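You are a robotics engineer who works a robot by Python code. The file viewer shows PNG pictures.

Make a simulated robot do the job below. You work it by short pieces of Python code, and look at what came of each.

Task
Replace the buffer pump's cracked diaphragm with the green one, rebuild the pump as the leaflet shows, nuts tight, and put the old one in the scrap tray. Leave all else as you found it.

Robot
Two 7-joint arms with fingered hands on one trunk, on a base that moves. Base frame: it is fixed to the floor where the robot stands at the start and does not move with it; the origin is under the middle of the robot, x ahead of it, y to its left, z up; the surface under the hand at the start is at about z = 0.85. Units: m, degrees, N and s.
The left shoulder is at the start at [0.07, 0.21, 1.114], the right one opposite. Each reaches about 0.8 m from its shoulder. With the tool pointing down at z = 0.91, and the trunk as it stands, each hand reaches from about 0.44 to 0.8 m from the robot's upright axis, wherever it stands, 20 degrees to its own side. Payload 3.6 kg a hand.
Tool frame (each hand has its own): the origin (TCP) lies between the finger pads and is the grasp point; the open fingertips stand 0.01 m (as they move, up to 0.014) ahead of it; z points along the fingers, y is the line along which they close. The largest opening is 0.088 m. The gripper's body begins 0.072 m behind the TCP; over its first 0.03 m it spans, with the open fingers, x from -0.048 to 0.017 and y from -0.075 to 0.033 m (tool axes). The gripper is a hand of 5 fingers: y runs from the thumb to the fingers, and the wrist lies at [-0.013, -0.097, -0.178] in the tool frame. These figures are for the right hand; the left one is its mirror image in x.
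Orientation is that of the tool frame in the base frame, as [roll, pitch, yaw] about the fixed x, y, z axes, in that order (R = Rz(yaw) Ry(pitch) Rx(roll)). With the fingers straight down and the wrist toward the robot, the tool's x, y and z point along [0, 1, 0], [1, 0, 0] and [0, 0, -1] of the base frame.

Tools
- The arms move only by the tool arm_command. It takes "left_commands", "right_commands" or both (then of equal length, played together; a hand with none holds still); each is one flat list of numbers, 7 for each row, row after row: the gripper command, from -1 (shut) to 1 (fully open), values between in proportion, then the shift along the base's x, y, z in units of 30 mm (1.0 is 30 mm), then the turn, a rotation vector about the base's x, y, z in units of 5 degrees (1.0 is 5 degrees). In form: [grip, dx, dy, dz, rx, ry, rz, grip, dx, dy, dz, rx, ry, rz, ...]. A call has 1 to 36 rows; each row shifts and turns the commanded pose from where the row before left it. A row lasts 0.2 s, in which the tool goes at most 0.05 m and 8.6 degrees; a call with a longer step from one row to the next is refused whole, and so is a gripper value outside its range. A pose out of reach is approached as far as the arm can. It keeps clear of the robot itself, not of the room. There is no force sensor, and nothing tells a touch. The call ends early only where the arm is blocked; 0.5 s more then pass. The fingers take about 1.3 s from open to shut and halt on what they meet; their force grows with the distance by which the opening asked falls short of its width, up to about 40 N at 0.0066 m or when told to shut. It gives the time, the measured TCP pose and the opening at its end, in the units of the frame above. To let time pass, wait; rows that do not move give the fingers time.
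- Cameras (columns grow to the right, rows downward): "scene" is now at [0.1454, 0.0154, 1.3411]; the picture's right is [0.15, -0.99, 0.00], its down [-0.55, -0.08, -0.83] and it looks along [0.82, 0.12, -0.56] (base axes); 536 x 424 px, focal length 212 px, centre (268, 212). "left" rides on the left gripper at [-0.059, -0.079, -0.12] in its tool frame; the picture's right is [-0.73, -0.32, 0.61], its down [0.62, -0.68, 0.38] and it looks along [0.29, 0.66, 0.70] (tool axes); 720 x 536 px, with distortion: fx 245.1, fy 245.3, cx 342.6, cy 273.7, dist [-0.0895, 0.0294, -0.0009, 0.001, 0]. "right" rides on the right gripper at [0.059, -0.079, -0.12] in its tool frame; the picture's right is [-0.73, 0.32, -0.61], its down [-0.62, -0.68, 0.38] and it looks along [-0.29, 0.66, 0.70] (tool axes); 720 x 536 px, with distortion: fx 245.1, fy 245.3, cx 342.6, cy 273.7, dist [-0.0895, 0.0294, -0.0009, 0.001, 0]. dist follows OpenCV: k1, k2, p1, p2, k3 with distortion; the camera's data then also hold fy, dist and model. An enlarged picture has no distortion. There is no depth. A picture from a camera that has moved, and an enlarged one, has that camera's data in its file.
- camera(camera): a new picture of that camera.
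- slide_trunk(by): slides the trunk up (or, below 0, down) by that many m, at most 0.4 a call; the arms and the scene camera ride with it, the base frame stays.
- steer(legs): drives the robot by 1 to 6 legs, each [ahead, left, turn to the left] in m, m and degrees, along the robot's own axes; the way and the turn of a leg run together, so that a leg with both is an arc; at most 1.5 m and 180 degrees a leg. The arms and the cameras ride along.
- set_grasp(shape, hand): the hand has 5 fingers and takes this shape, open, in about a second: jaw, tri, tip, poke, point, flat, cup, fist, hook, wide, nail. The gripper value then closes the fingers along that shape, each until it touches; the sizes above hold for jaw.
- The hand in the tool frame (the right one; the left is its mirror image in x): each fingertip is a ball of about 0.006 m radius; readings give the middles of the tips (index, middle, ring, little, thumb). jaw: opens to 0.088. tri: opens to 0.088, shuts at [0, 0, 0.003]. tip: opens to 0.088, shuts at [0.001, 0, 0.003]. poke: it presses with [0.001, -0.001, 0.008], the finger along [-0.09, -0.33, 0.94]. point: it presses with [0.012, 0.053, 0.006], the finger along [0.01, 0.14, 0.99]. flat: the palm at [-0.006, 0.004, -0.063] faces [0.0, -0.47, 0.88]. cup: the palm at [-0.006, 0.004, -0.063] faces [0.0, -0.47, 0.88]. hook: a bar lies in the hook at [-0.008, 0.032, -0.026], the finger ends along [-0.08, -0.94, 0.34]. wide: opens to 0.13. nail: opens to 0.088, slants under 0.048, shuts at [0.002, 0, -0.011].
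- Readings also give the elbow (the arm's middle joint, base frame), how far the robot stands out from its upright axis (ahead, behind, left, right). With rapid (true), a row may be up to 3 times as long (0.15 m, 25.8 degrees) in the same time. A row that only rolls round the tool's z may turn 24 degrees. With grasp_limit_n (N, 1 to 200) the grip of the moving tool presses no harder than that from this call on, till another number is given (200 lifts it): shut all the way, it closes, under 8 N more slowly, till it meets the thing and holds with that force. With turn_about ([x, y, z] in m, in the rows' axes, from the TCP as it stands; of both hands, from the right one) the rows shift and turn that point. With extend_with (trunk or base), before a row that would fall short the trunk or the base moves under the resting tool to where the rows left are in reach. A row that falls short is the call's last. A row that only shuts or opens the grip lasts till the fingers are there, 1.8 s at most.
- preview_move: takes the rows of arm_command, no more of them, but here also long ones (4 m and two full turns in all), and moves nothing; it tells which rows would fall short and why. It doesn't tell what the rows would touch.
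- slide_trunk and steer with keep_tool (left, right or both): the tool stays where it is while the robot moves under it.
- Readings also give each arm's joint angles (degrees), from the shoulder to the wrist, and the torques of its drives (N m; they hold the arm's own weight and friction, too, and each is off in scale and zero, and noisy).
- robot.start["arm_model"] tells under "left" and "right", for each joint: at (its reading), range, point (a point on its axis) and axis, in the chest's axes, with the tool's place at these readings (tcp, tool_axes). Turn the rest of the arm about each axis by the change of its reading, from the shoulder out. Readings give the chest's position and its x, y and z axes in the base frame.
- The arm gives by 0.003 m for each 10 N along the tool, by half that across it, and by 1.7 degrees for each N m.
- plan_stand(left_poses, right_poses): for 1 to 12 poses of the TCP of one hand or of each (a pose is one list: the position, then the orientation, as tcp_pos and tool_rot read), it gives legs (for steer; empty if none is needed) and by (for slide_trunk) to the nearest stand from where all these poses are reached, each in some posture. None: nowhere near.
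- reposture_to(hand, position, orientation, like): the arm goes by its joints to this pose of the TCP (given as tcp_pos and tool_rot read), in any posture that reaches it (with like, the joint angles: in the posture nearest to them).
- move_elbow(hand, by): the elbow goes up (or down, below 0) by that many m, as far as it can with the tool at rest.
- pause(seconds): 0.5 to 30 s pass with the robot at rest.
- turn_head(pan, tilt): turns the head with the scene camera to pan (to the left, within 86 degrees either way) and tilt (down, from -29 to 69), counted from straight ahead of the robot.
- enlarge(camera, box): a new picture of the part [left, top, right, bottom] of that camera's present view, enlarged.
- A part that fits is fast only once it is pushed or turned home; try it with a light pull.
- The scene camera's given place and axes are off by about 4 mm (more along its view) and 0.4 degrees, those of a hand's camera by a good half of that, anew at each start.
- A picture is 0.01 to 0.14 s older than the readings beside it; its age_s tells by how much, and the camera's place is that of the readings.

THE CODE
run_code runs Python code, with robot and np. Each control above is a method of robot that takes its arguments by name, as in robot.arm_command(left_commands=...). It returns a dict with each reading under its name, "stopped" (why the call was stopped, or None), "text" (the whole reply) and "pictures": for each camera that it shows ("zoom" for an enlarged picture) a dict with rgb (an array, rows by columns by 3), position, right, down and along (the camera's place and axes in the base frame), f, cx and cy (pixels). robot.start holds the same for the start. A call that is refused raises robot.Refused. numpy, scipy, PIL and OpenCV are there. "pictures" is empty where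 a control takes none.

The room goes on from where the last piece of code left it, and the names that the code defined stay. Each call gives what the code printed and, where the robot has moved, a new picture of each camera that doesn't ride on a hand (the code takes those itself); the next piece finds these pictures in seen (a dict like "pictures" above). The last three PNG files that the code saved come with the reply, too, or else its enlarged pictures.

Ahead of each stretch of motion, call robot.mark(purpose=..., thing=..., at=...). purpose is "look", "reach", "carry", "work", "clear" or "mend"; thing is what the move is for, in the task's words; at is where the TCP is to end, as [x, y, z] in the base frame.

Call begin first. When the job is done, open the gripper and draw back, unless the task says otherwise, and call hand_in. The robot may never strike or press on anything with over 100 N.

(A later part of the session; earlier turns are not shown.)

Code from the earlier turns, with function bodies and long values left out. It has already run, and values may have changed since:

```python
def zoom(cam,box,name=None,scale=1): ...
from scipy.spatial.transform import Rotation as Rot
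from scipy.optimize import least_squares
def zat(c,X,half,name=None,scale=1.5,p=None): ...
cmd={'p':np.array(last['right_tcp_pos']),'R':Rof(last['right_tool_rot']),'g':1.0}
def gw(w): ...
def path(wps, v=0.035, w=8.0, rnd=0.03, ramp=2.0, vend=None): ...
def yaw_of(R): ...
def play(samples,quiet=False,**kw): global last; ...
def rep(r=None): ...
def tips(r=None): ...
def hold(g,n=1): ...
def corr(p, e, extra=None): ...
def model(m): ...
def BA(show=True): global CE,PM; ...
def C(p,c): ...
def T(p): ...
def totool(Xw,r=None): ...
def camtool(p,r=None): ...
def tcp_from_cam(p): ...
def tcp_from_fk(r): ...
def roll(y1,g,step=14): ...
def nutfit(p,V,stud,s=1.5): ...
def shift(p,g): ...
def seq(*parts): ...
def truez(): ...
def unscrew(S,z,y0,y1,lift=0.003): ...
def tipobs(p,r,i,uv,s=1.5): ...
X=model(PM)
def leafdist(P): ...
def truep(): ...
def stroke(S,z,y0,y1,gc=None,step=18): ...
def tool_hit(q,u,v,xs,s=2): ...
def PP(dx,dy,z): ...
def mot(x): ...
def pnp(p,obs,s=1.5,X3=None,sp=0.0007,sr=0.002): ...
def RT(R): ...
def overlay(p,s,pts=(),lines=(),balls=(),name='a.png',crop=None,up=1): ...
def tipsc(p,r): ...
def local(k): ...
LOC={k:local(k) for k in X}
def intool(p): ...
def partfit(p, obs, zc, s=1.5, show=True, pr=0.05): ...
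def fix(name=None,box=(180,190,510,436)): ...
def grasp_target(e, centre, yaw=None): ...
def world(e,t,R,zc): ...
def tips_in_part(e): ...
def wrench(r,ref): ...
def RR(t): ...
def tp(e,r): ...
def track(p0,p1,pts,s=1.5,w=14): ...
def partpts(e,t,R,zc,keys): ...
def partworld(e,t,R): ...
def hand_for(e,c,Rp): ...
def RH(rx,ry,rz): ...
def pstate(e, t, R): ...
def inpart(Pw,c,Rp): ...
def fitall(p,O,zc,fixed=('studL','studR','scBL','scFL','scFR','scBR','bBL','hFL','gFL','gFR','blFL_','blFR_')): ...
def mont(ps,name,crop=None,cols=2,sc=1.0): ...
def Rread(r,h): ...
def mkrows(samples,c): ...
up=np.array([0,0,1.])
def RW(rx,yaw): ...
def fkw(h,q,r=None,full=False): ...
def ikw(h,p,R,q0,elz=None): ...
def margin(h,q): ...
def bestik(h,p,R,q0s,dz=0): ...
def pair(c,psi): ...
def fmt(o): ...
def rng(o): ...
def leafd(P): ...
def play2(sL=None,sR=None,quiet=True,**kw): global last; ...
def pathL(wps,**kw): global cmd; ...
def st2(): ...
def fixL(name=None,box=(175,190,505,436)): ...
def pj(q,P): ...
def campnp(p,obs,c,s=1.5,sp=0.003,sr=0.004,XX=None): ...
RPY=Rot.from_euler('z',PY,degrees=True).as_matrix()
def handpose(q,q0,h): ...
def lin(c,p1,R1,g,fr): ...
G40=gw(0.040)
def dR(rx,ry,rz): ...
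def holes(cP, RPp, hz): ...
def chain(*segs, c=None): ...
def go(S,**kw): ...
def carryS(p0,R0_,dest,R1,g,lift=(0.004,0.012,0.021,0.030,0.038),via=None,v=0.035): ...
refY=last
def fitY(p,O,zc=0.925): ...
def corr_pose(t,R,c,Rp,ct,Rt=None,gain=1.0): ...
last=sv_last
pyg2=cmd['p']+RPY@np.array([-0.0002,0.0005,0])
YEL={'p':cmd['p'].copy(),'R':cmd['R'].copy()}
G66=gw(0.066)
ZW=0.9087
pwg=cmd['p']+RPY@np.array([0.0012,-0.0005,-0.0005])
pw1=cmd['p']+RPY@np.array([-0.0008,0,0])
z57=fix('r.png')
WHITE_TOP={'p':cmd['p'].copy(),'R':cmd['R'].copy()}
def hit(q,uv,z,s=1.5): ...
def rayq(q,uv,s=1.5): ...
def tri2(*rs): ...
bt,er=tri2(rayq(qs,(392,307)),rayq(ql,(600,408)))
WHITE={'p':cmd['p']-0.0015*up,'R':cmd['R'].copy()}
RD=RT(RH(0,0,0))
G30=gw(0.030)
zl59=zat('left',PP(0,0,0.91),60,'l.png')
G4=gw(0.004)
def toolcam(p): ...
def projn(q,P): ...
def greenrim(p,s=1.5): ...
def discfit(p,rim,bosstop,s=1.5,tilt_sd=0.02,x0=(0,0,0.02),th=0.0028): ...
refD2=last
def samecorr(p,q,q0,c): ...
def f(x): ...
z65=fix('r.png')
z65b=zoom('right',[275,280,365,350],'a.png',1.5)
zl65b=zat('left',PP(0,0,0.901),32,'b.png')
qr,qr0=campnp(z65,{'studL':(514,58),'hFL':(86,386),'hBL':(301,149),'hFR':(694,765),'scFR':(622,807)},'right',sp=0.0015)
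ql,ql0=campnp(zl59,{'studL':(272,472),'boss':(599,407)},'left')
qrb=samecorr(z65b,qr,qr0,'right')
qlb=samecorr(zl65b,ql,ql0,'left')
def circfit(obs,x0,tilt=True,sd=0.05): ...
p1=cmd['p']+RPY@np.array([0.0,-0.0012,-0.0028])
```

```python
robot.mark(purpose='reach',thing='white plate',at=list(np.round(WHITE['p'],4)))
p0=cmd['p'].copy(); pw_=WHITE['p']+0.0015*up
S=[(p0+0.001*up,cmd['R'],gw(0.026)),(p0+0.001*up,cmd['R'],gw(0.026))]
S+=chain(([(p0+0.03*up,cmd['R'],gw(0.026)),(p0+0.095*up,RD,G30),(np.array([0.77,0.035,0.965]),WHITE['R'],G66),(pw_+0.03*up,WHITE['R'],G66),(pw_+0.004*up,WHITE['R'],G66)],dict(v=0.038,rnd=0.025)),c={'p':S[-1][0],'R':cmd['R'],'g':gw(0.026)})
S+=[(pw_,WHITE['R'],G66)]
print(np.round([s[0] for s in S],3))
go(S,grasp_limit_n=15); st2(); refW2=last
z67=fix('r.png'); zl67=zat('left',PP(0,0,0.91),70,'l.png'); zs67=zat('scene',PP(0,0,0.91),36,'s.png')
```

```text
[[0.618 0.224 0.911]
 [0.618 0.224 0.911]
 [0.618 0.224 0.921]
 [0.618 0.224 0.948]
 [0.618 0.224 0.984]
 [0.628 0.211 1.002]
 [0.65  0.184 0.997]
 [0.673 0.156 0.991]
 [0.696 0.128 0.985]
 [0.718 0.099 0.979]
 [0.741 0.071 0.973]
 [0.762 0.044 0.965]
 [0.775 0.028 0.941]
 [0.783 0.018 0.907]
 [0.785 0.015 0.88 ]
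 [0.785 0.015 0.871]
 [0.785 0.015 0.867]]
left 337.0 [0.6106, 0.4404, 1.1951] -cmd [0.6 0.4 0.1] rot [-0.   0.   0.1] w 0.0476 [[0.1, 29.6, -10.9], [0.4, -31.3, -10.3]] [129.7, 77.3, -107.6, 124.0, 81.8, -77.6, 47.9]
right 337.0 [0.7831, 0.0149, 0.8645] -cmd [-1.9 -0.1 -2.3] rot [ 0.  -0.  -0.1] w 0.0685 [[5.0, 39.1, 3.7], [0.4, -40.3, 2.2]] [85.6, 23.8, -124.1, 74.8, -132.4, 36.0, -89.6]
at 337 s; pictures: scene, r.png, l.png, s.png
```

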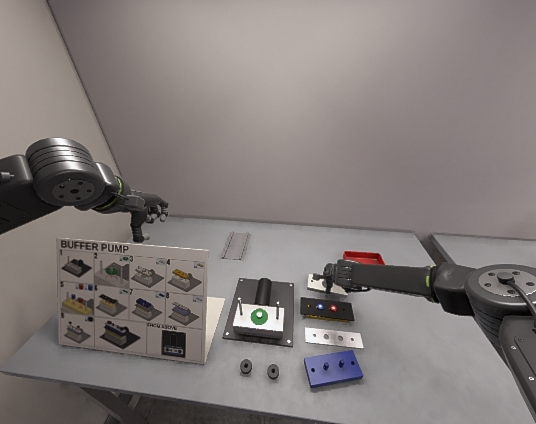

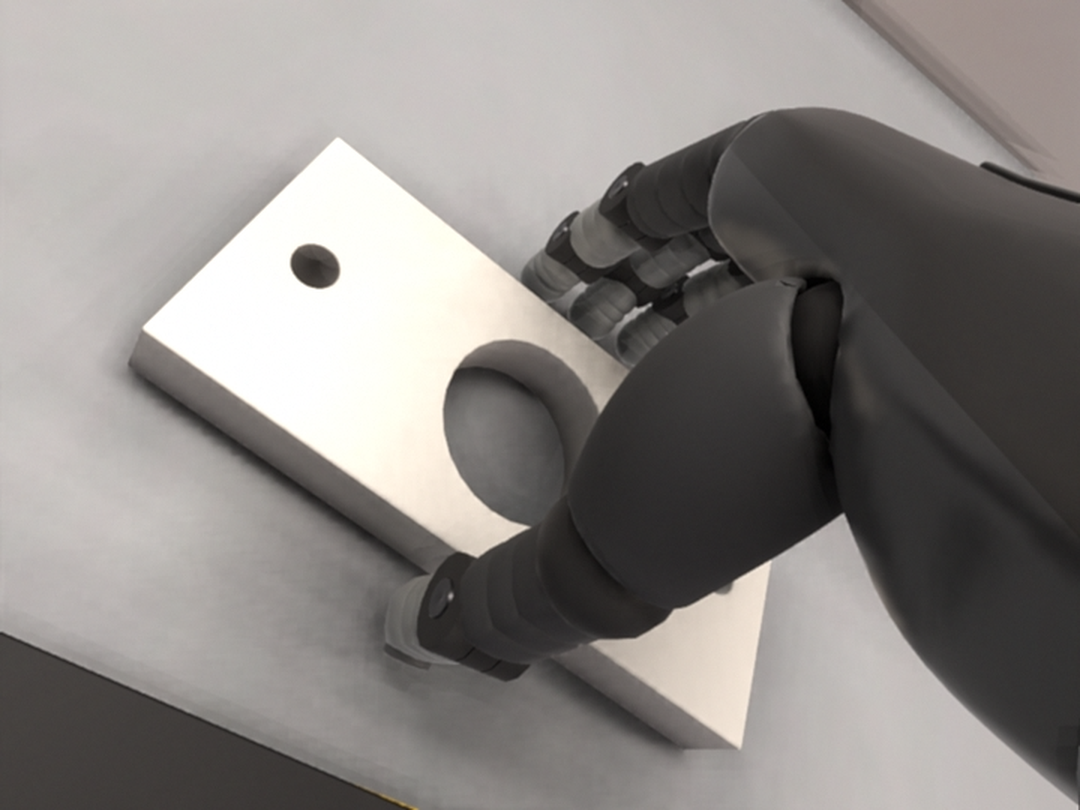

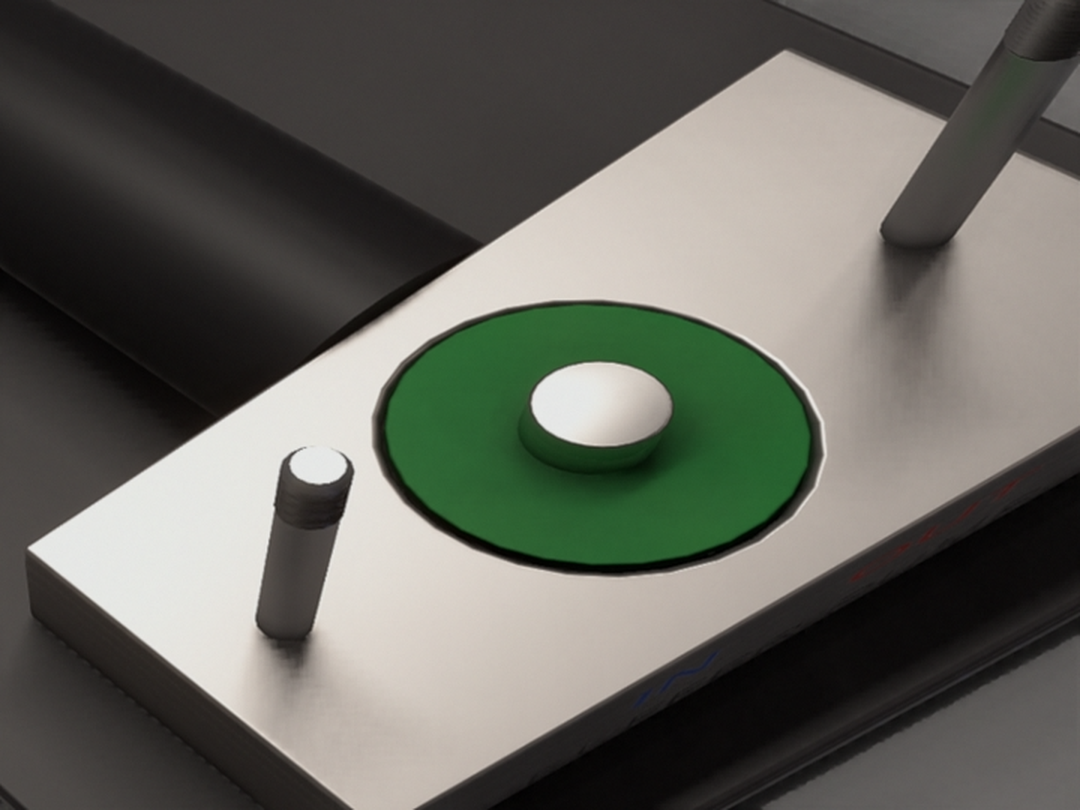

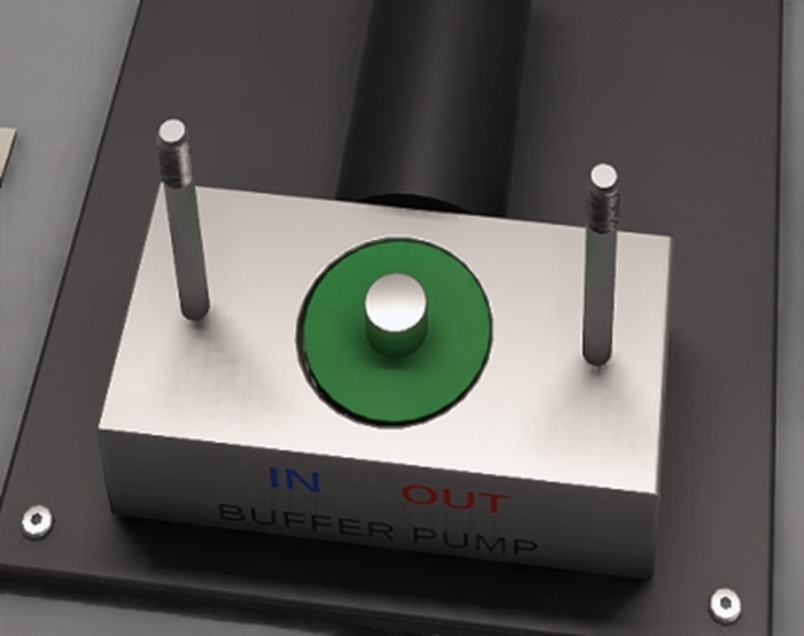

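```python
qs,_=campnp(zs67,{'studL':(173,131),'studR':(604,176),'hFL':(100,428),'hFR':(657,492),'hBR':(671,237),'scFL':(36,521),'scFR':(725,605)},'scene')
ql,_=campnp(zl67,{'studL':(318,466),'hBL':(27,549),'hBR':(787,49)},'left')
b2,er=tri2(rayq(qs,(396,302)),rayq(ql,(602,404))); print('boss top',er,inpart(b2,PP(0,0,0.901),RPY))
G54=gw(0.054)
play2(sR=[(cmd['p'],cmd['R'],G54)]*3+[(cmd['p'],cmd['R'],G40)]*2,grasp_limit_n=15)
print(last['right_grip_width'],last['right_fingertips'])
assert last['right_grip_width']>0.05
pT=WHITE_TOP['p']+0.0145*up; RTw=WHITE_TOP['R']
robot.mark(purpose='carry',thing='white plate',at=list(np.round(pw1,4)))
p0=cmd['p'].copy()
S=[(p0+0.004*up,cmd['R'],G40),(p0+0.016*up,cmd['R'],G40)]
S+=chain(([(np.array([0.775,0.03,1.0]),cmd['R'],G40),(pT+np.array([0.01,-0.015,0.016]),RTw,G40),(pT+0.008*up,RTw,G40),(pT,RTw,G40)],dict(v=0.038,rnd=0.03)),c={'p':S[-1][0],'R':cmd['R'],'g':G40})
print(np.round([s[0] for s in S],3))
go(S); st2(); refT=last
z68=fix('r.png'); zl68=zat('left',PP(0,0.03,0.985),55,'l.png'); zs68=zat('scene',PP(0,0,0.95),36,'s.png')
```

```text
scene corr mm [-2.6  0.   0.5] deg [-0.01 -0.18  0.03] res {'studL': [0.4, -0.3], 'studR': [0.4, -0.3], 'hFL': [-1.6, 1.1], 'hFR': [-0.4, 2.5], 'hBR': [0.2, -1.5], 'scFL': [1.5, -0.5], 'scFR': [-0.4, -1.1]}
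left corr mm [-1.7  1.2 -0.5] deg [ 0.01 -0.38 -0.03] res {'studL': [0.4, 0.9], 'hBL': [-0.4, -1.0], 'hBR': [-0.1, -0.1]}
boss top [0.19, 0.19] [[ 0.5 -0.7 11.9]]
0.0507 [[0.0047, 0.0335, 0.0032], [-0.009, 0.0332, 0.003], [-0.0232, 0.0311, -0.0001], [-0.0362, 0.0295, -0.01], [0.0004, -0.0316, 0.003]]
[[0.785 0.015 0.871]
 [0.785 0.015 0.883]
 [0.784 0.016 0.892]
 [0.782 0.02  0.92 ]
 [0.779 0.025 0.958]
 [0.773 0.033 0.99 ]
 [0.754 0.055 1.002]
 [0.73  0.085 1.004]
 [0.706 0.114 1.007]
 [0.682 0.143 1.009]
 [0.658 0.172 1.011]
 [0.634 0.201 1.014]
 [0.618 0.223 1.007]
 [0.617 0.224 0.998]]
left 342.2 [0.6108, 0.4401, 1.1951] -cmd [0.8 0.1 0.1] rot [0.1 0.  0.1] w 0.0476 [[0.1, 29.6, -10.9], [0.4, -31.3, -10.3]] [129.5, 77.3, -107.8, 124.3, 81.4, -77.3, 48.2]
right 342.2 [0.616, 0.2232, 0.9946] -cmd [-1.5 -0.9 -3.7] rot [ 0.3  0.1 -0.1] w 0.0501 [[4.7, 33.5, 3.2], [0.5, -32.0, 3.3]] [100.8, 6.3, -114.6, 107.5, -127.7, 68.0, -66.9]
at 342 s; pictures: scene, r.png, l.png, s.png
```

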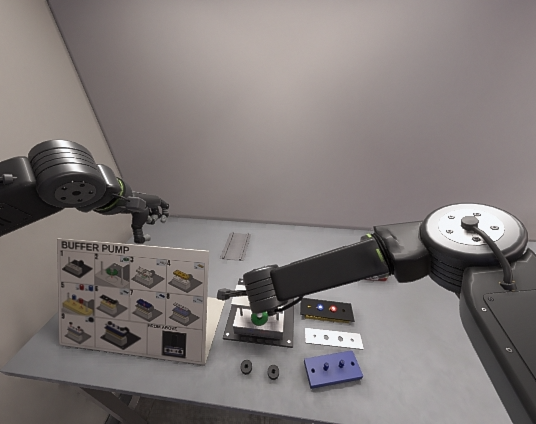

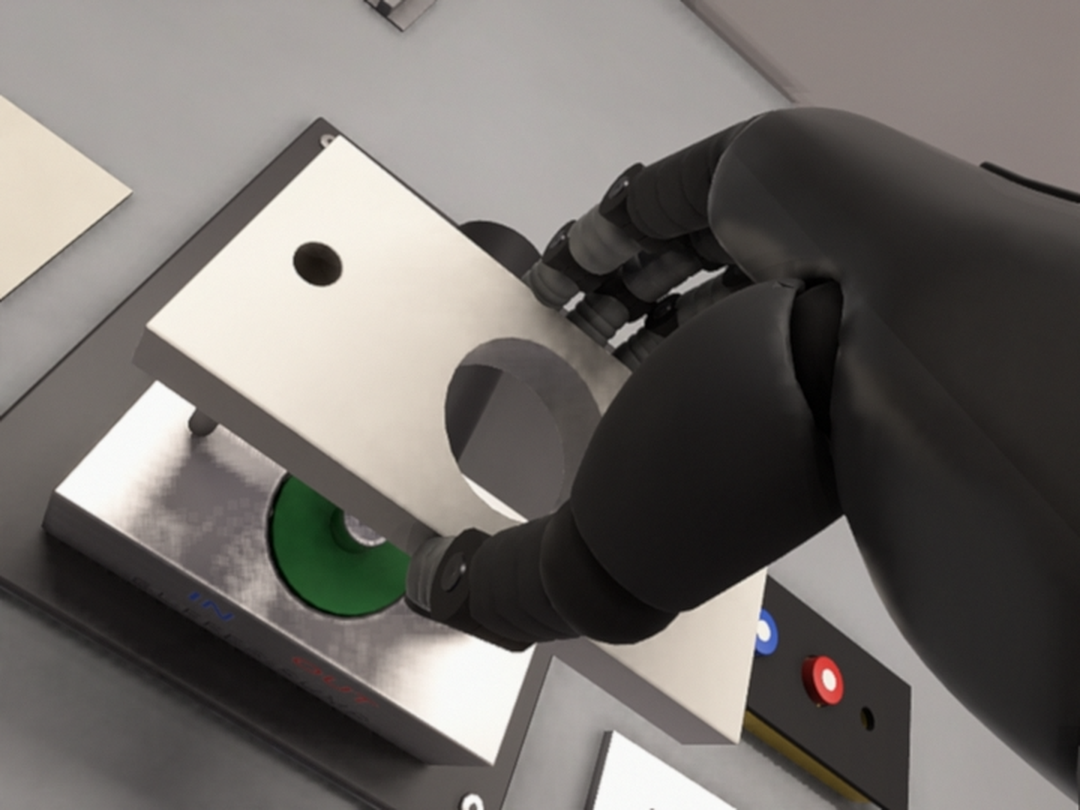

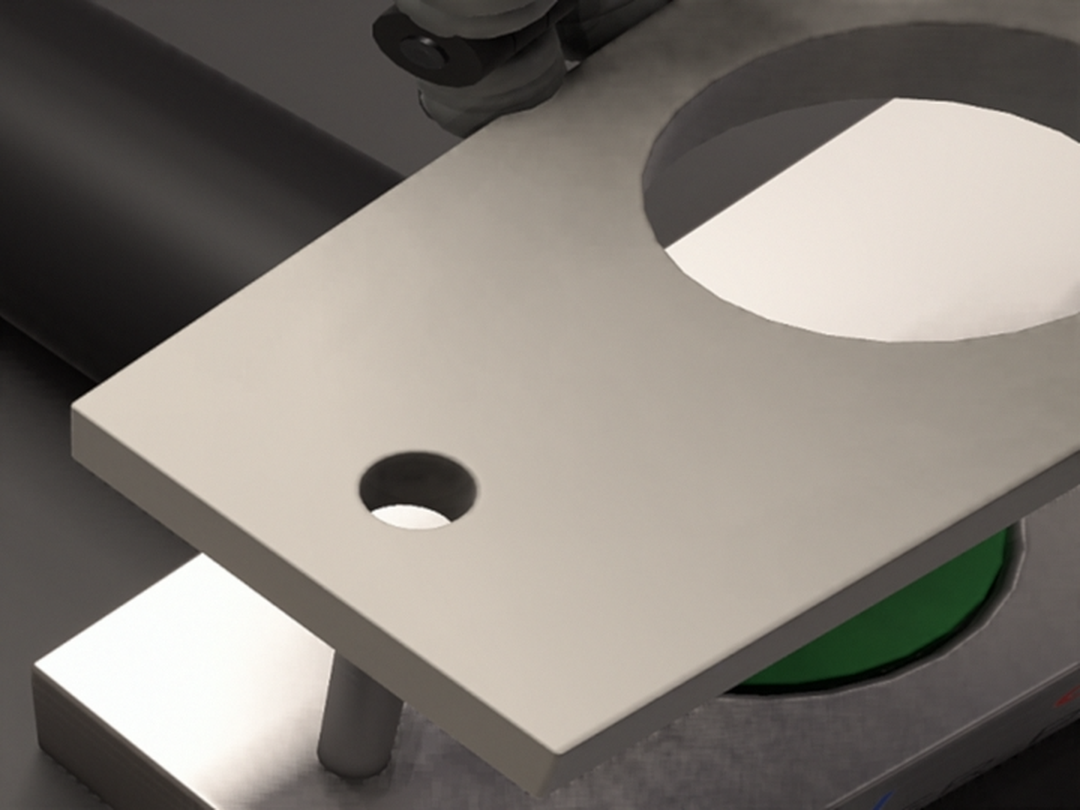

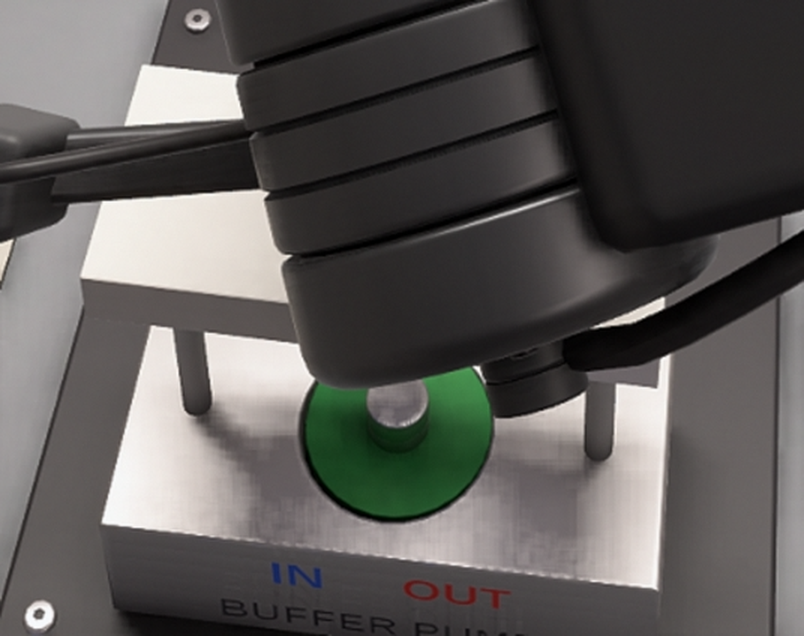

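```python
def fitF(p,O,zc,fixed=('studL','studR','scBL','scFR','scBR','hFL','hFR','bBL','hBL')): return fitall(p,O,zc,fixed=fixed)
X['bBL']=X.get('bBL',PP(*LOC['bBL']))
O57={'ybFL':(145,330),'ybBL':(337,139),'ybFR':(740,745),'wbFL':(130,367),'hFL':(54,481),'hFR':(517,770),'bBL':(330,98),'scFR':(489,810)}
O68={'ybFL':(146,325),'ybBL':(339,135),'ybFR':(738,742),'wbFL':(133,361),'hFL':(53,490),'hFR':(494,765),'bBL':(321,117),'scFR':(472,805)}
O57.pop('scFR'); O68.pop('scFR')
a=fitF(z57,O57,ZW); holes(a[3],a[4],0.0077)
e68,t_,R_,cP,RPp=fitF(z68,O68,ZW); holes(cP,RPp,0.0077)
# the left camera: plate corners against the fixed stud foot and housing corner
ql,_=campnp(zl68,{'hBL':(33,665),'sf':(354,755)},'left',XX={**X,'sf':PP(0,0.0518,0.901)})
for nm,uv in(('hole',(418,490)),('BL',(71,405)),('FL',(556,754))):
    for zz_ in(cP[2]+0.0077,cP[2]+0.0067): print(nm,round(zz_,4),inpart(hit(ql,uv,zz_),PP(0,0,0),RPY)[0][:2])
```

```text
in hand mm [-0.141  -4.0048 -6.2293] deg [-4.7405  0.6551 -2.4359] rms 0.953775510664874
pnp rms px 0.9 corr [ 0.2894  0.181   0.8357  0.425  -1.3623 -1.0144] tcp [0.6163 0.2237 0.9826] -cmd [ -1.1714  -0.3647 -15.7153] rot [-0.15    0.0219 -0.1703]
part off mm [-0.3908 -0.5031 67.3485] deg [0.6947 0.322  0.0183]
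[[ 33.2   9.8   4.2]
 [ 33.5  -3.8   3.2]
 [ 34.4 -17.9   5.5]
 [ 30.8 -32.2  13.9]
 [-32.    2.9   2.9]]
L top [-0.4 -0.6] bottom [-0.4 -0.4] z bottom 969.0
R top [-0.3 -0.6] bottom [-0.4 -0.4] z bottom 967.7
in hand mm [ 0.7315 -3.7044 -6.2226] deg [-5.1505 -0.3715 -2.7704] rms 1.0007332542977174
pnp rms px 0.6 corr [-1.087  -0.4503  0.1402 -0.5878  0.9649 -0.6763] tcp [0.6152 0.2231 0.9963] -cmd [-2.2669 -0.9786 -1.9967] rot [ 0.222   0.0332 -0.1642]
part off mm [-0.6414 -0.7138 81.0894] deg [ 0.6797 -0.6922 -0.3621]
[[ 32.4   9.7   3.6]
 [ 32.7  -4.    2.6]
 [ 33.7 -18.    4.7]
 [ 30.4 -32.4  13.1]
 [-32.9   2.3   3.4]]
L top [-0.4 -0.8] bottom [-0.2 -0.6] z bottom 982.7
R top [-1.1 -0.8] bottom [-0.9 -0.6] z bottom 981.5
left corr mm [0.1 1.5 1.9] deg [ 0.09 -0.11 -0.24] res {'hBL': [0.0, -1.5], 'sf': [-0.1, 1.3]}
hole 0.9975 [ 0.3 50.7]
hole 0.9965 [ 0.5 50.4]
BL 0.9975 [29.4 64.2]
BL 0.9965 [29.7 63.9]
FL 0.9975 [-28.2  65. ]
FL 0.9965 [-28.   64.7]
at 342 s; pictures: none, as the robot has not moved
```

```python
p1=cmd['p']+RPY@np.array([0.0002,0.0007,0]); R1=dR(-0.4,0.5,0.35)@cmd['R']
play2(sR=[(p1-d*up,R1,G40) for d in(0.002,0.006,0.011,0.018)])
st2(); print(wrench(last,refT))
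z69=fix('r.png'); zl69=zat('left',PP(0,0.03,0.975),55,'l.png')
```

```text
left 343.5 [0.6106, 0.4406, 1.195] -cmd [0.6 0.6 0. ] rot [-0.   0.   0.1] w 0.0476 [[0.1, 29.6, -10.9], [0.4, -31.3, -10.3]] [129.5, 77.3, -107.8, 124.3, 81.4, -77.3, 48.2]
right 343.5 [0.6169, 0.2239, 0.9778] -cmd [-0.8 -0.9 -2.5] rot [0.1 0.1 0. ] w 0.0501 [[4.7, 33.5, 3.2], [0.5, -32.0, 3.3]] [98.8, 5.4, -115.9, 105.5, -128.9, 66.9, -67.4]
[ 0.9519  0.2709 -0.7154 -0.0068  0.0254 -0.0059]
at 343 s; pictures: scene, r.png, l.png
```

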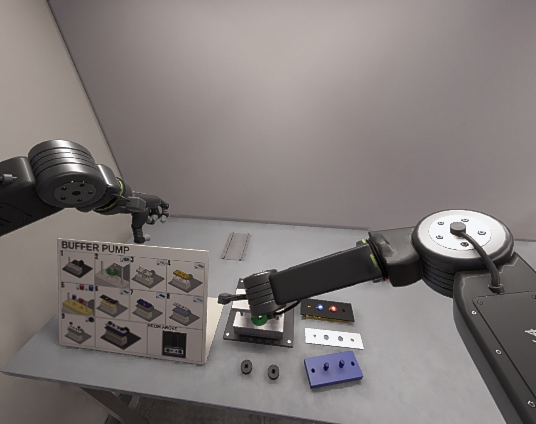

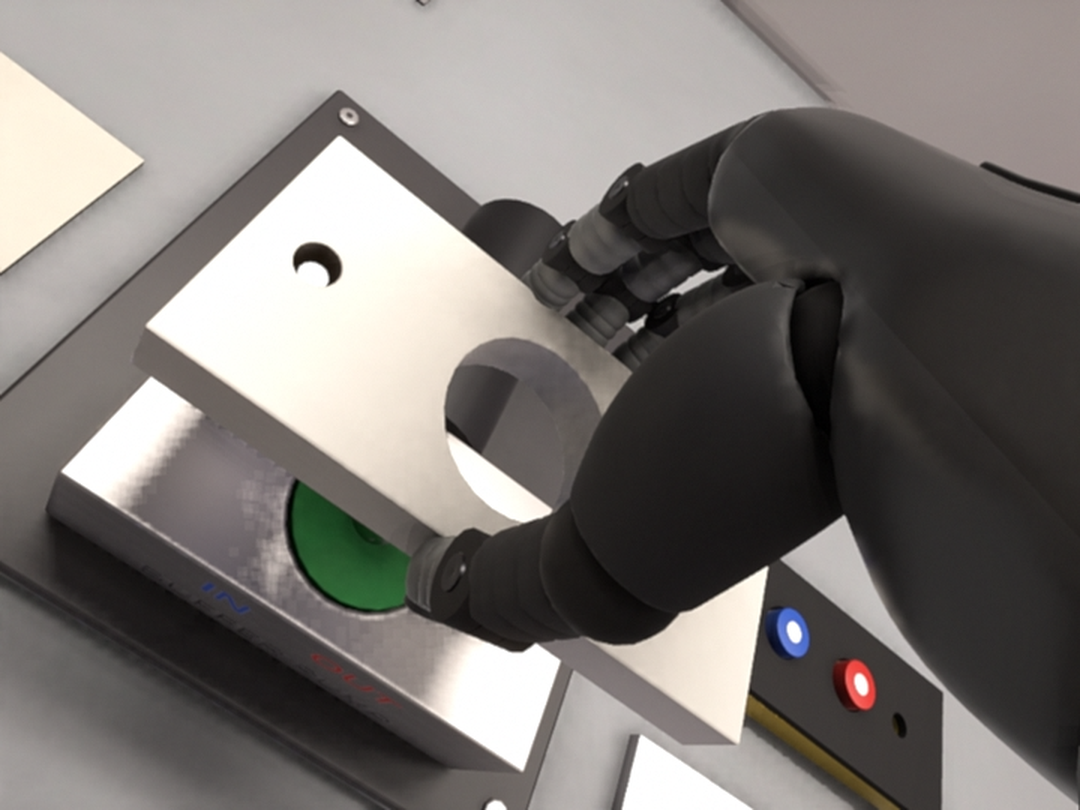

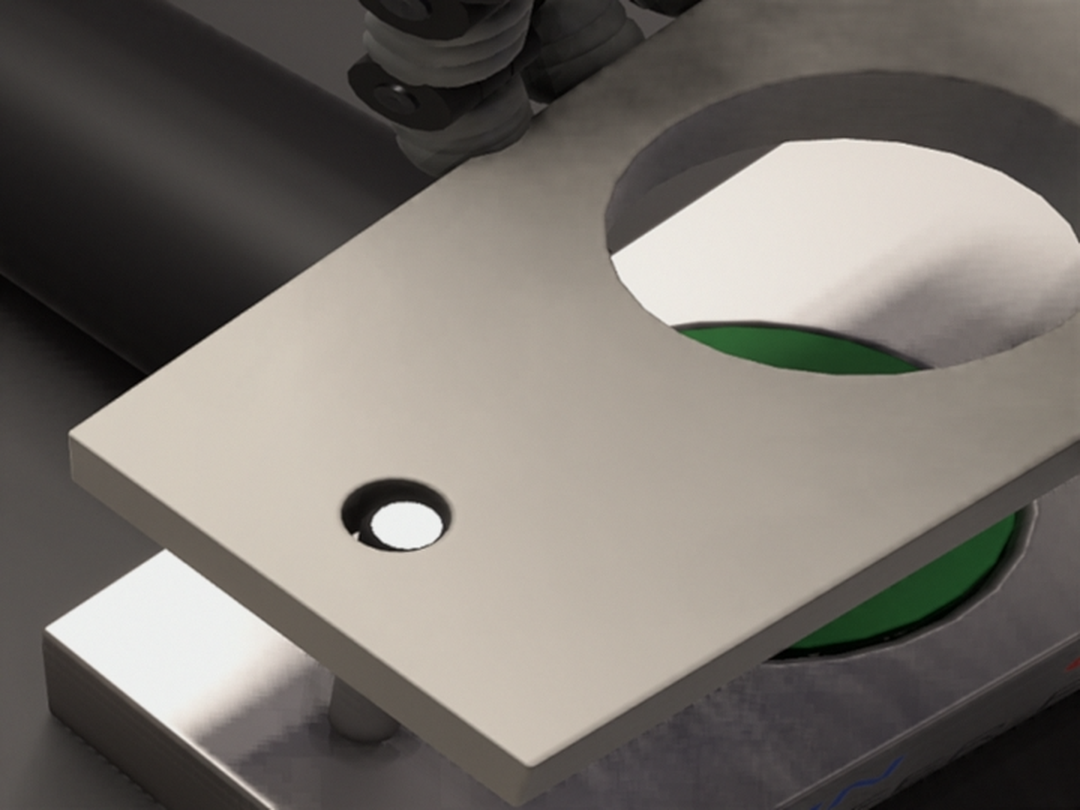

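```python
p1=cmd['p']+RPY@np.array([-0.0007,0,0]); pend=np.array([p1[0],p1[1],pwg[2]+0.0005]); H_=p1[2]-pend[2]
play2(sR=[(p1-f_*H_*up,cmd['R'],G40) for f_ in(0.08,0.25,0.45,0.65,0.82,0.94,1.0)])
st2(); print(wrench(last,refY))
z70=fix('r.png'); zl70=zat('left',PP(0,0.02,0.915),60,'l.png')
```

```text
left 345.4 [0.6101, 0.4406, 1.1952] -cmd [0.1 0.6 0.2] rot [-0.   0.   0.1] w 0.0476 [[0.1, 29.6, -10.9], [0.4, -31.3, -10.3]] [131.1, 76.6, -108.1, 123.4, 82.7, -78.0, 47.7]
right 345.4 [0.617, 0.224, 0.9144] -cmd [ 0.  -0.8 -0.9] rot [ 0.1 -0.2  0. ] w 0.0494 [[4.7, 33.5, 3.2], [0.5, -32.0, 3.3]] [92.3, 3.4, -120.1, 101.4, -136.2, 64.9, -64.3]
[ 1.166   0.1166 -3.0521  0.0045  0.0474 -0.0264]
at 345 s; pictures: scene, r.png, l.png
```

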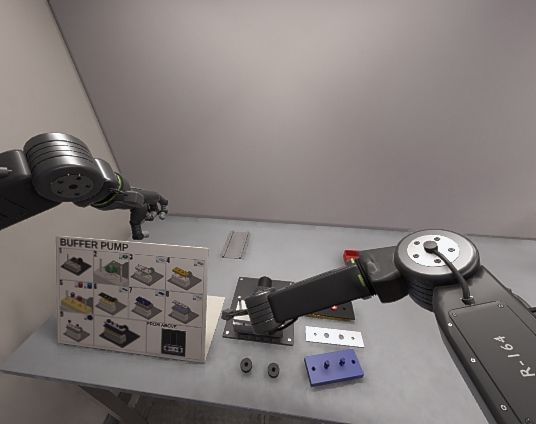

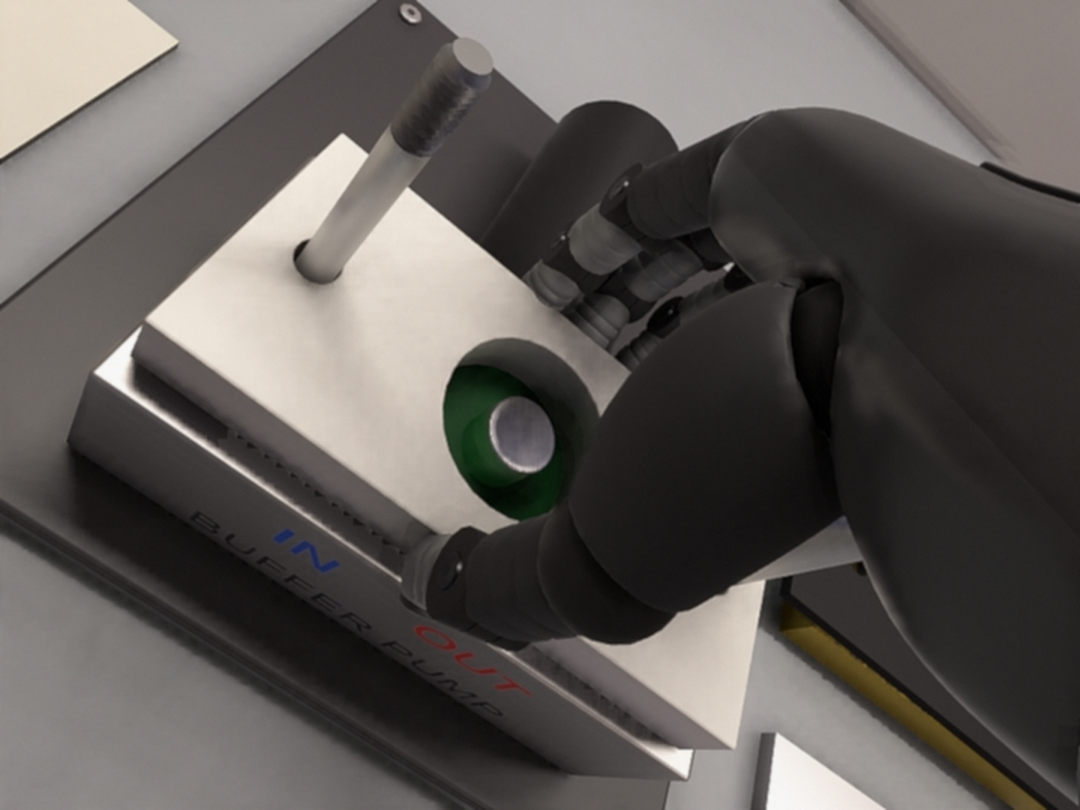

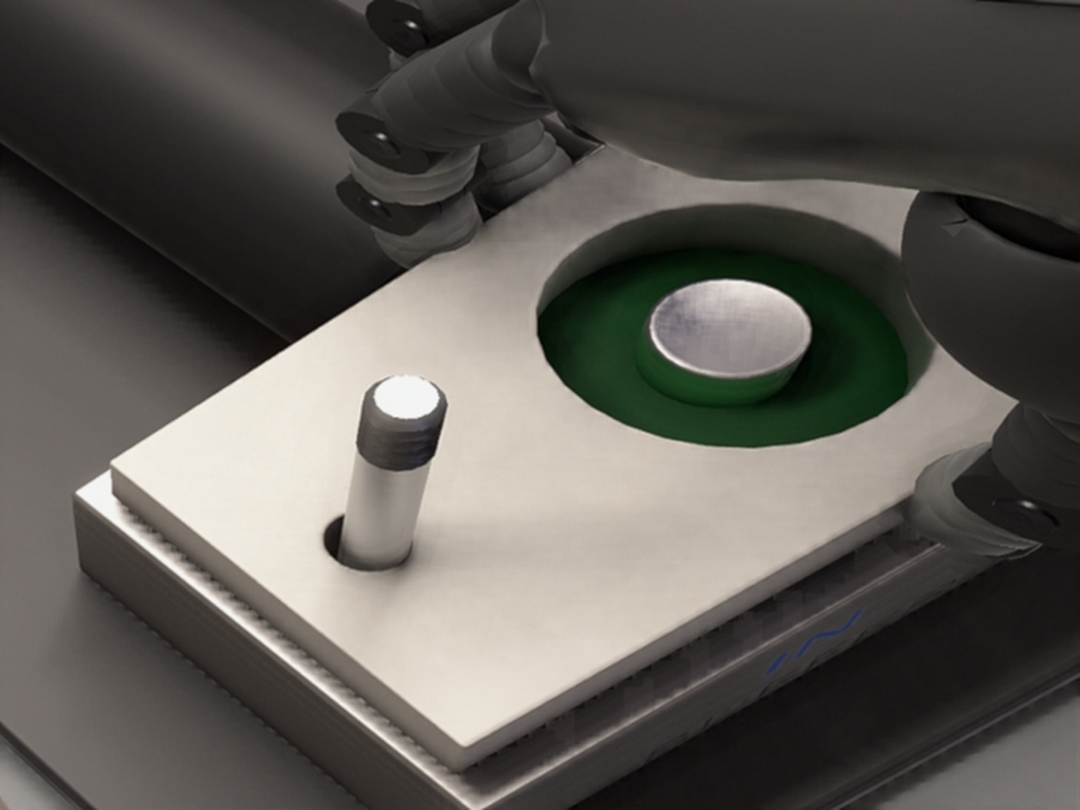

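```python
robot.mark(purpose='reach',thing='yellow plate',at=list(np.round(YEL['p'],4)))
p0=cmd['p'].copy(); RY2=dR(4.5,0.5,0)@YEL['R']
print(np.degrees(Rot.from_matrix(RY2@RH(0,0,0).T).as_rotvec()))
ph=YEL['p']+np.array([0,0,0.03])
S=[(p0+0.0015*up,cmd['R'],G66),(p0+0.002*up,cmd['R'],G66)]
S+=chain(([(p0+0.03*up,cmd['R'],G66),(p0+0.095*up,RY2,G66),(np.array([0.683,0.04,0.985]),RY2,G66),(ph+0.03*up,RY2,G66),(ph,RY2,G66)],dict(v=0.038,rnd=0.025)),c={'p':S[-1][0],'R':cmd['R'],'g':G66})
go(S); st2(); refY2=last
z71=fix('r.png'); zl71=zat('left',np.array([0.69,0.04,0.872]),50,'l.png'); zs71=zat('scene',PP(0,0,0.91),36,'s.png')
```

```text
[ 1.2521 -1.0338  2.621 ]
left 349.5 [0.6105, 0.4403, 1.1951] -cmd [0.5 0.3 0.1] rot [-0.   0.   0.1] w 0.0476 [[0.1, 29.6, -10.9], [0.4, -31.3, -10.3]] [130.8, 77.0, -108.3, 123.7, 82.3, -77.7, 47.7]
right 349.5 [0.6907, 0.024, 0.8956] -cmd [ 0.7 -1.  -0.4] rot [0.2 0.1 0. ] w 0.0655 [[5.1, 39.5, 2.9], [-0.7, -40.7, 1.1]] [93.4, 32.1, -127.3, 103.7, -144.7, 49.2, -80.1]
at 350 s; pictures: scene, r.png, l.png, s.png
```

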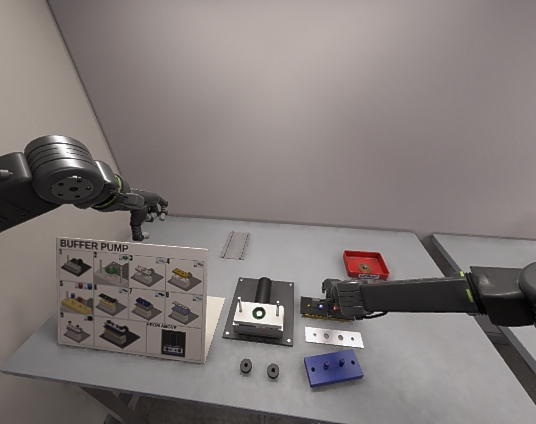

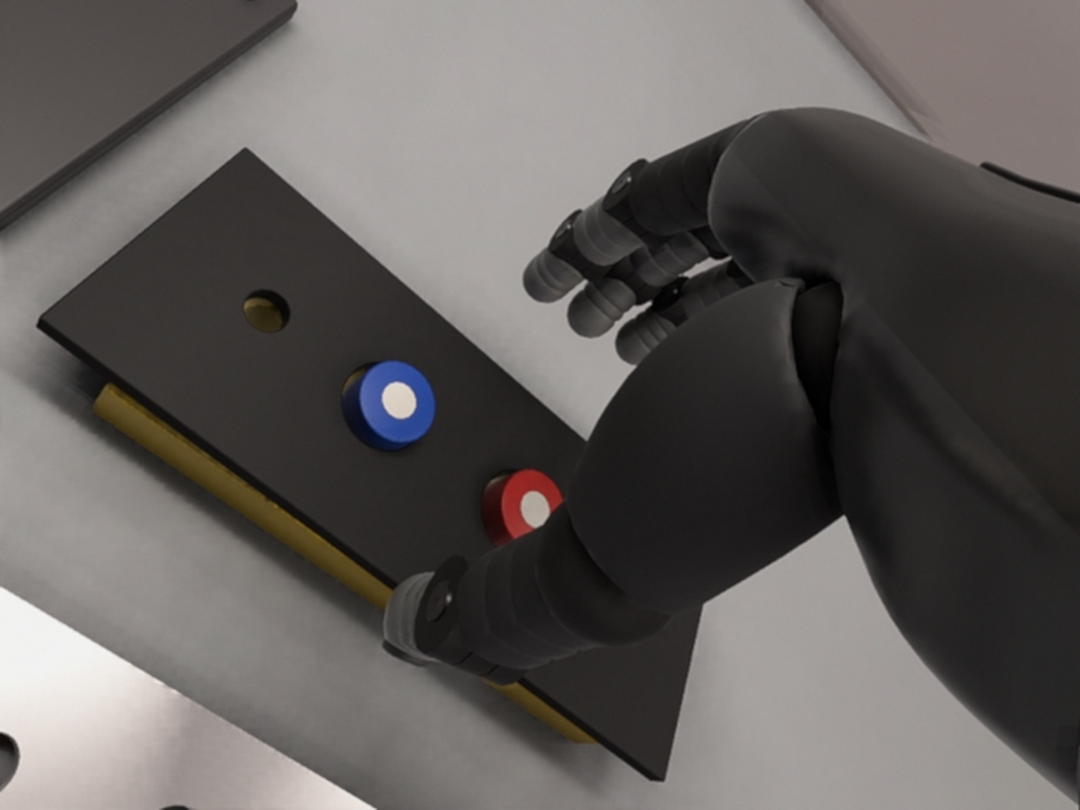

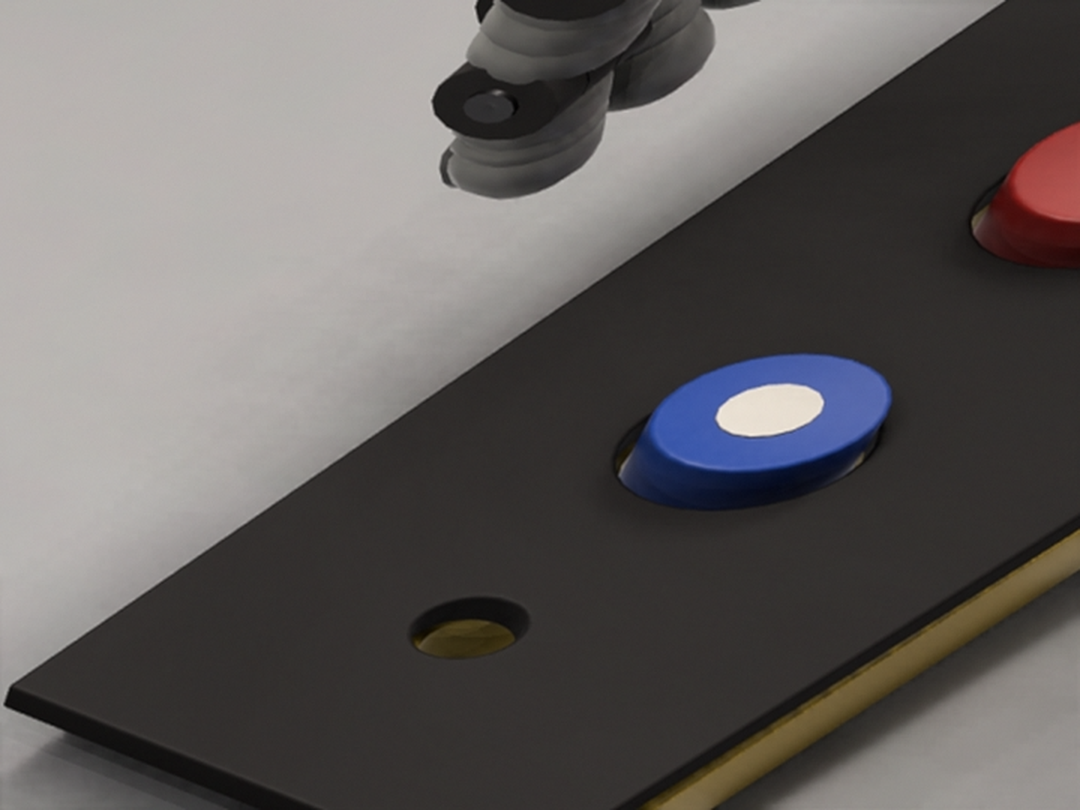

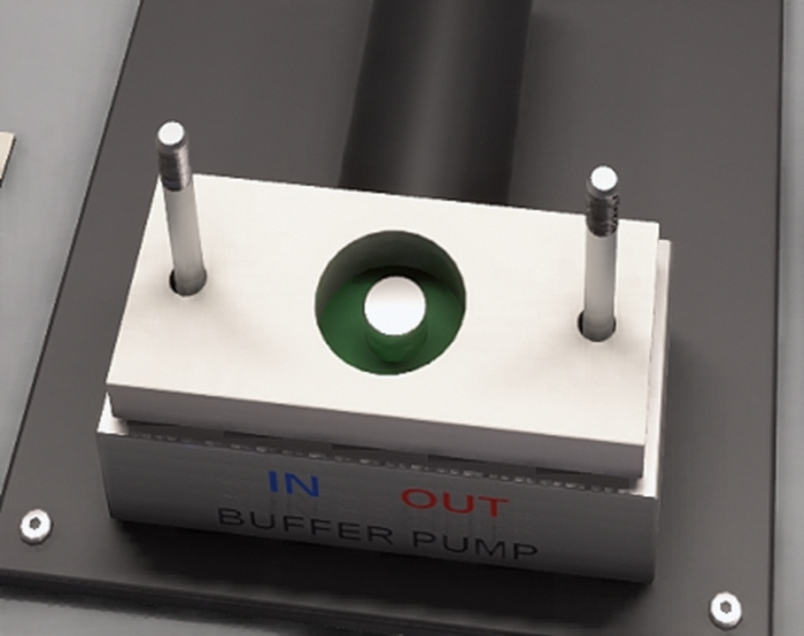

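```python
q=C(z71,'right'); t71,R71=tcp_from_cam(z71)
def rectfit(q,obs,z,x0):
    # flat pose (x,y,yaw) of a part from corner picks; obs: (local xyz, pixel)
    def f(x):
        Rz=Rot.from_euler('z',x[2],degrees=True).as_matrix()
        return np.concatenate([pj(q,np.array([x[0],x[1],z])+Rz@np.array(L))*1.5-np.array(u) for L,u in obs])
    s=least_squares(f,x0); return s.x,np.sqrt(np.mean(s.fun**2))
OG=[((-0.0286,0.0791,0.0187),(40,318)),((0.0286,0.0791,0.0187),(246,147)),((-0.0286,-0.0791,0.0187),(665,776)),((0,0.0518,0.0187),(267,311))]
OYl=[((-0.0283,0.0654,0),(92,409)),((-0.0283,-0.0654,0),(574,742)),((-0.0283,0.0654,0.0156),(107,384))]
for z in(0.8527,0.8515,0.850):
    g_,e1_=rectfit(q,OG,z,[0.69,0.02,0]); y_,e2_=rectfit(q,OYl,z,[0.69,0.02,0])
    print(z,np.round(g_,4),round(e1_,2),np.round(y_,4),round(e2_,2),'gasket-yellow',np.round((g_-y_)*[1000,1000,1],2))
print(t71)
za1=zat('right',np.array([0.69,0.075,0.87]),22,'a.png'); za2=zat('right',np.array([0.675,-0.04,0.865]),30,'b.png'); za3=zat('scene',np.array([0.69,0.06,0.87]),22,'c.png')
```

```text
0.8527 [0.6892 0.0219 0.776 ] 2.91 [0.689  0.021  1.6704] 2.25 gasket-yellow [ 0.16  0.97 -0.89]
0.8515 [0.6895 0.0219 0.6531] 1.31 [0.6893 0.0208 1.5805] 1.02 gasket-yellow [ 0.24  1.06 -0.93]
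0.85 [0.69   0.0219 0.5044] 1.14 [0.6897 0.0207 1.4712] 0.81 gasket-yellow [ 0.35  1.16 -0.97]
[0.6896 0.024  0.8954]
at 350 s; pictures: a.png, b.png, c.png
```

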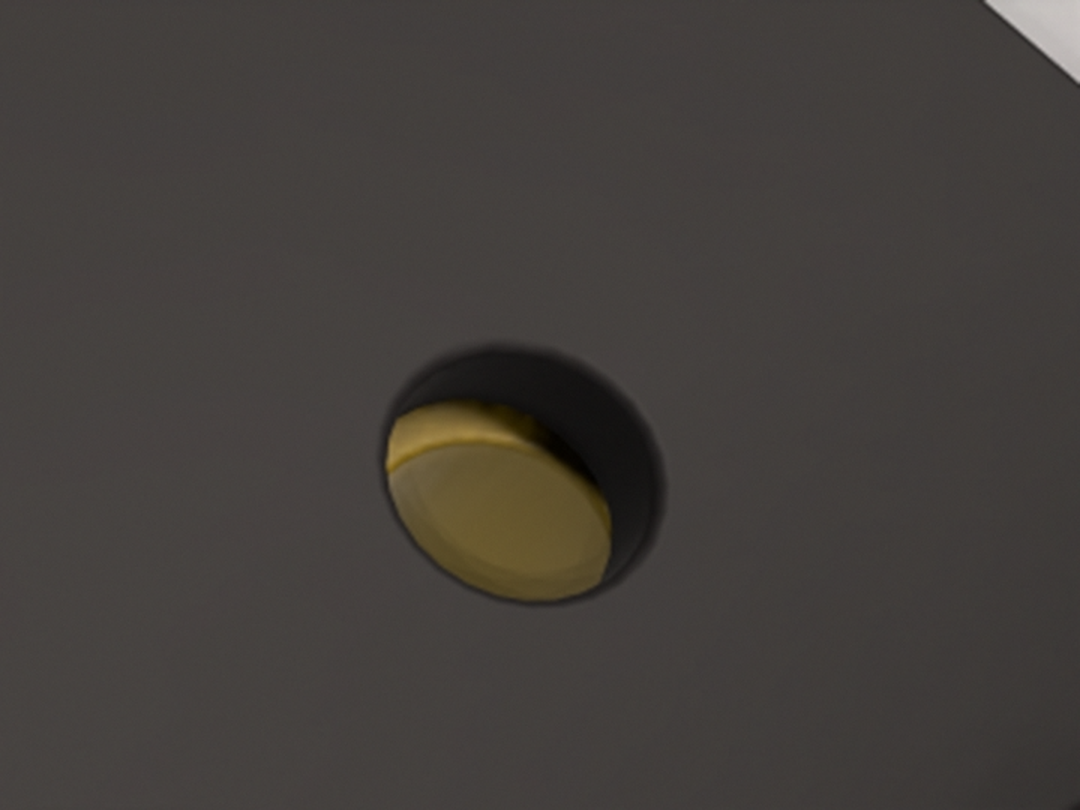

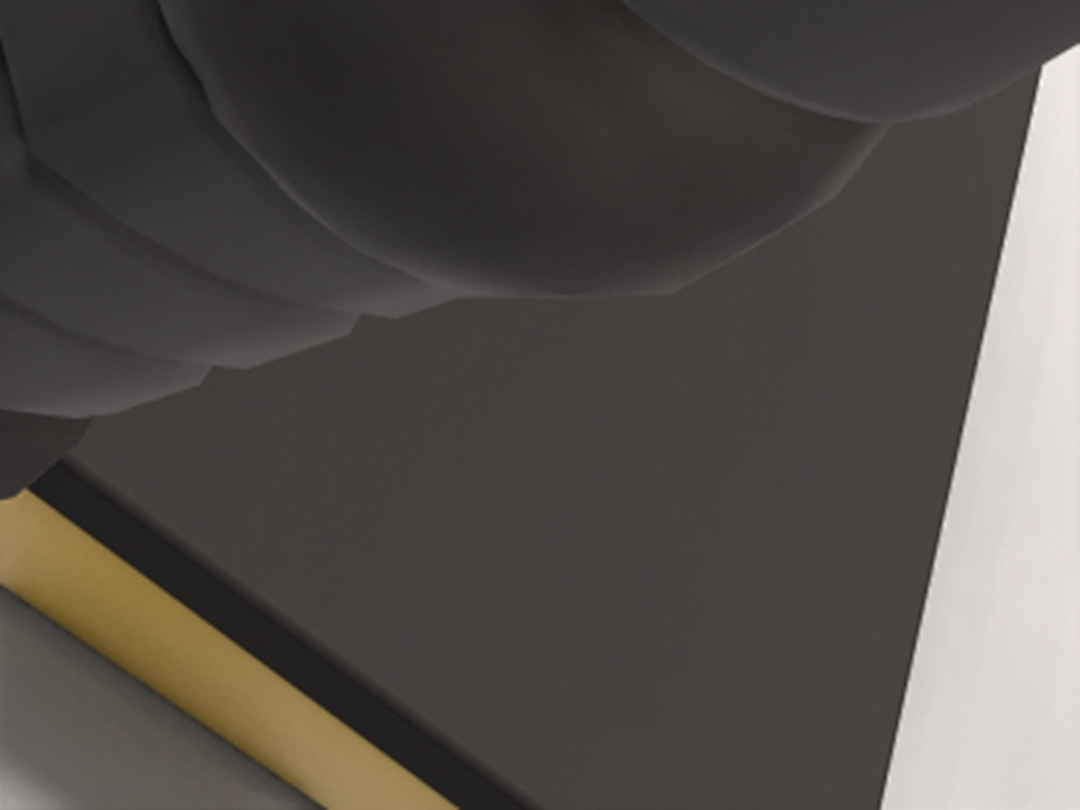

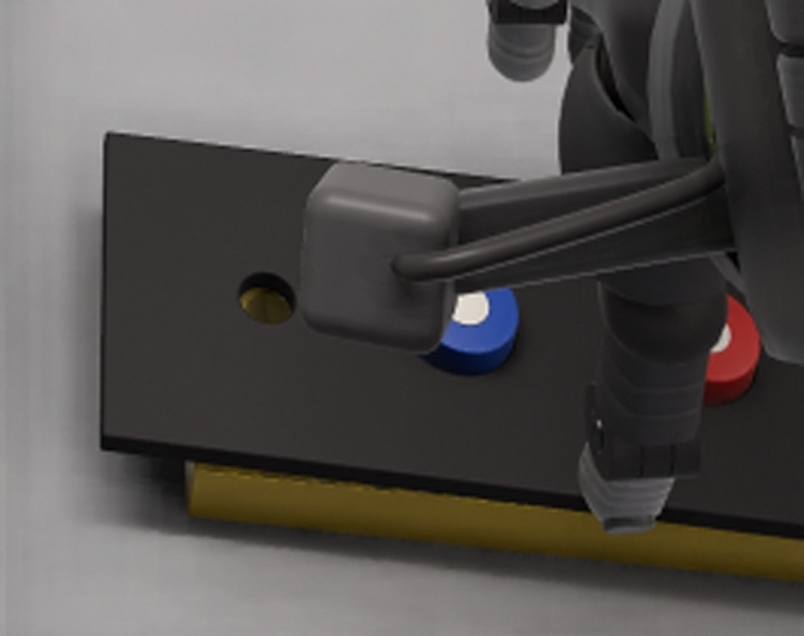

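```python
pyt=cmd['p']+np.array([0.6894,0.0238,0.8637])-t71; RY3=dR(-0.8,0.2,0)@cmd['R']
S=lin(cmd,pyt,RY3,G66,[0.25,0.6,0.9,1.0])+[(pyt,RY3,G66)]+[(pyt,RY3,G54)]*3+[(pyt,RY3,G40)]*2
go(S,grasp_limit_n=15); print(last['right_grip_width'],last['right_fingertips'],wrench(last,refY2))
z72=fix('r.png')
robot.mark(purpose='carry',thing='yellow plate',at=list(np.round(pyg2,4)))
play2(sR=[(pyt+d*up,RY3,G40) for d in(0.003,0.010,0.02)])
print(last['right_grip_width'],last['right_fingertips'],wrench(last,refY2))
z73=fix('r2.png')
```

```text
0.0432 [[0.0058, 0.0303, 0.0038], [-0.0089, 0.0296, 0.0032], [-0.0231, 0.03, -0.0006], [-0.0368, 0.0265, -0.0103], [0.0008, -0.0285, 0.0027]] [-0.6408  0.0787 -1.0199  0.061  -0.0061  0.0606]
0.0439 [[0.0047, 0.0301, 0.0044], [-0.0089, 0.0298, 0.0036], [-0.023, 0.0291, 0.0006], [-0.0362, 0.0245, -0.0098], [0.0008, -0.0285, 0.0027]] [-0.5381 -0.5451  2.0656  0.0628 -0.0064  0.0898]
at 354 s; pictures: scene, r.png, r2.png
```

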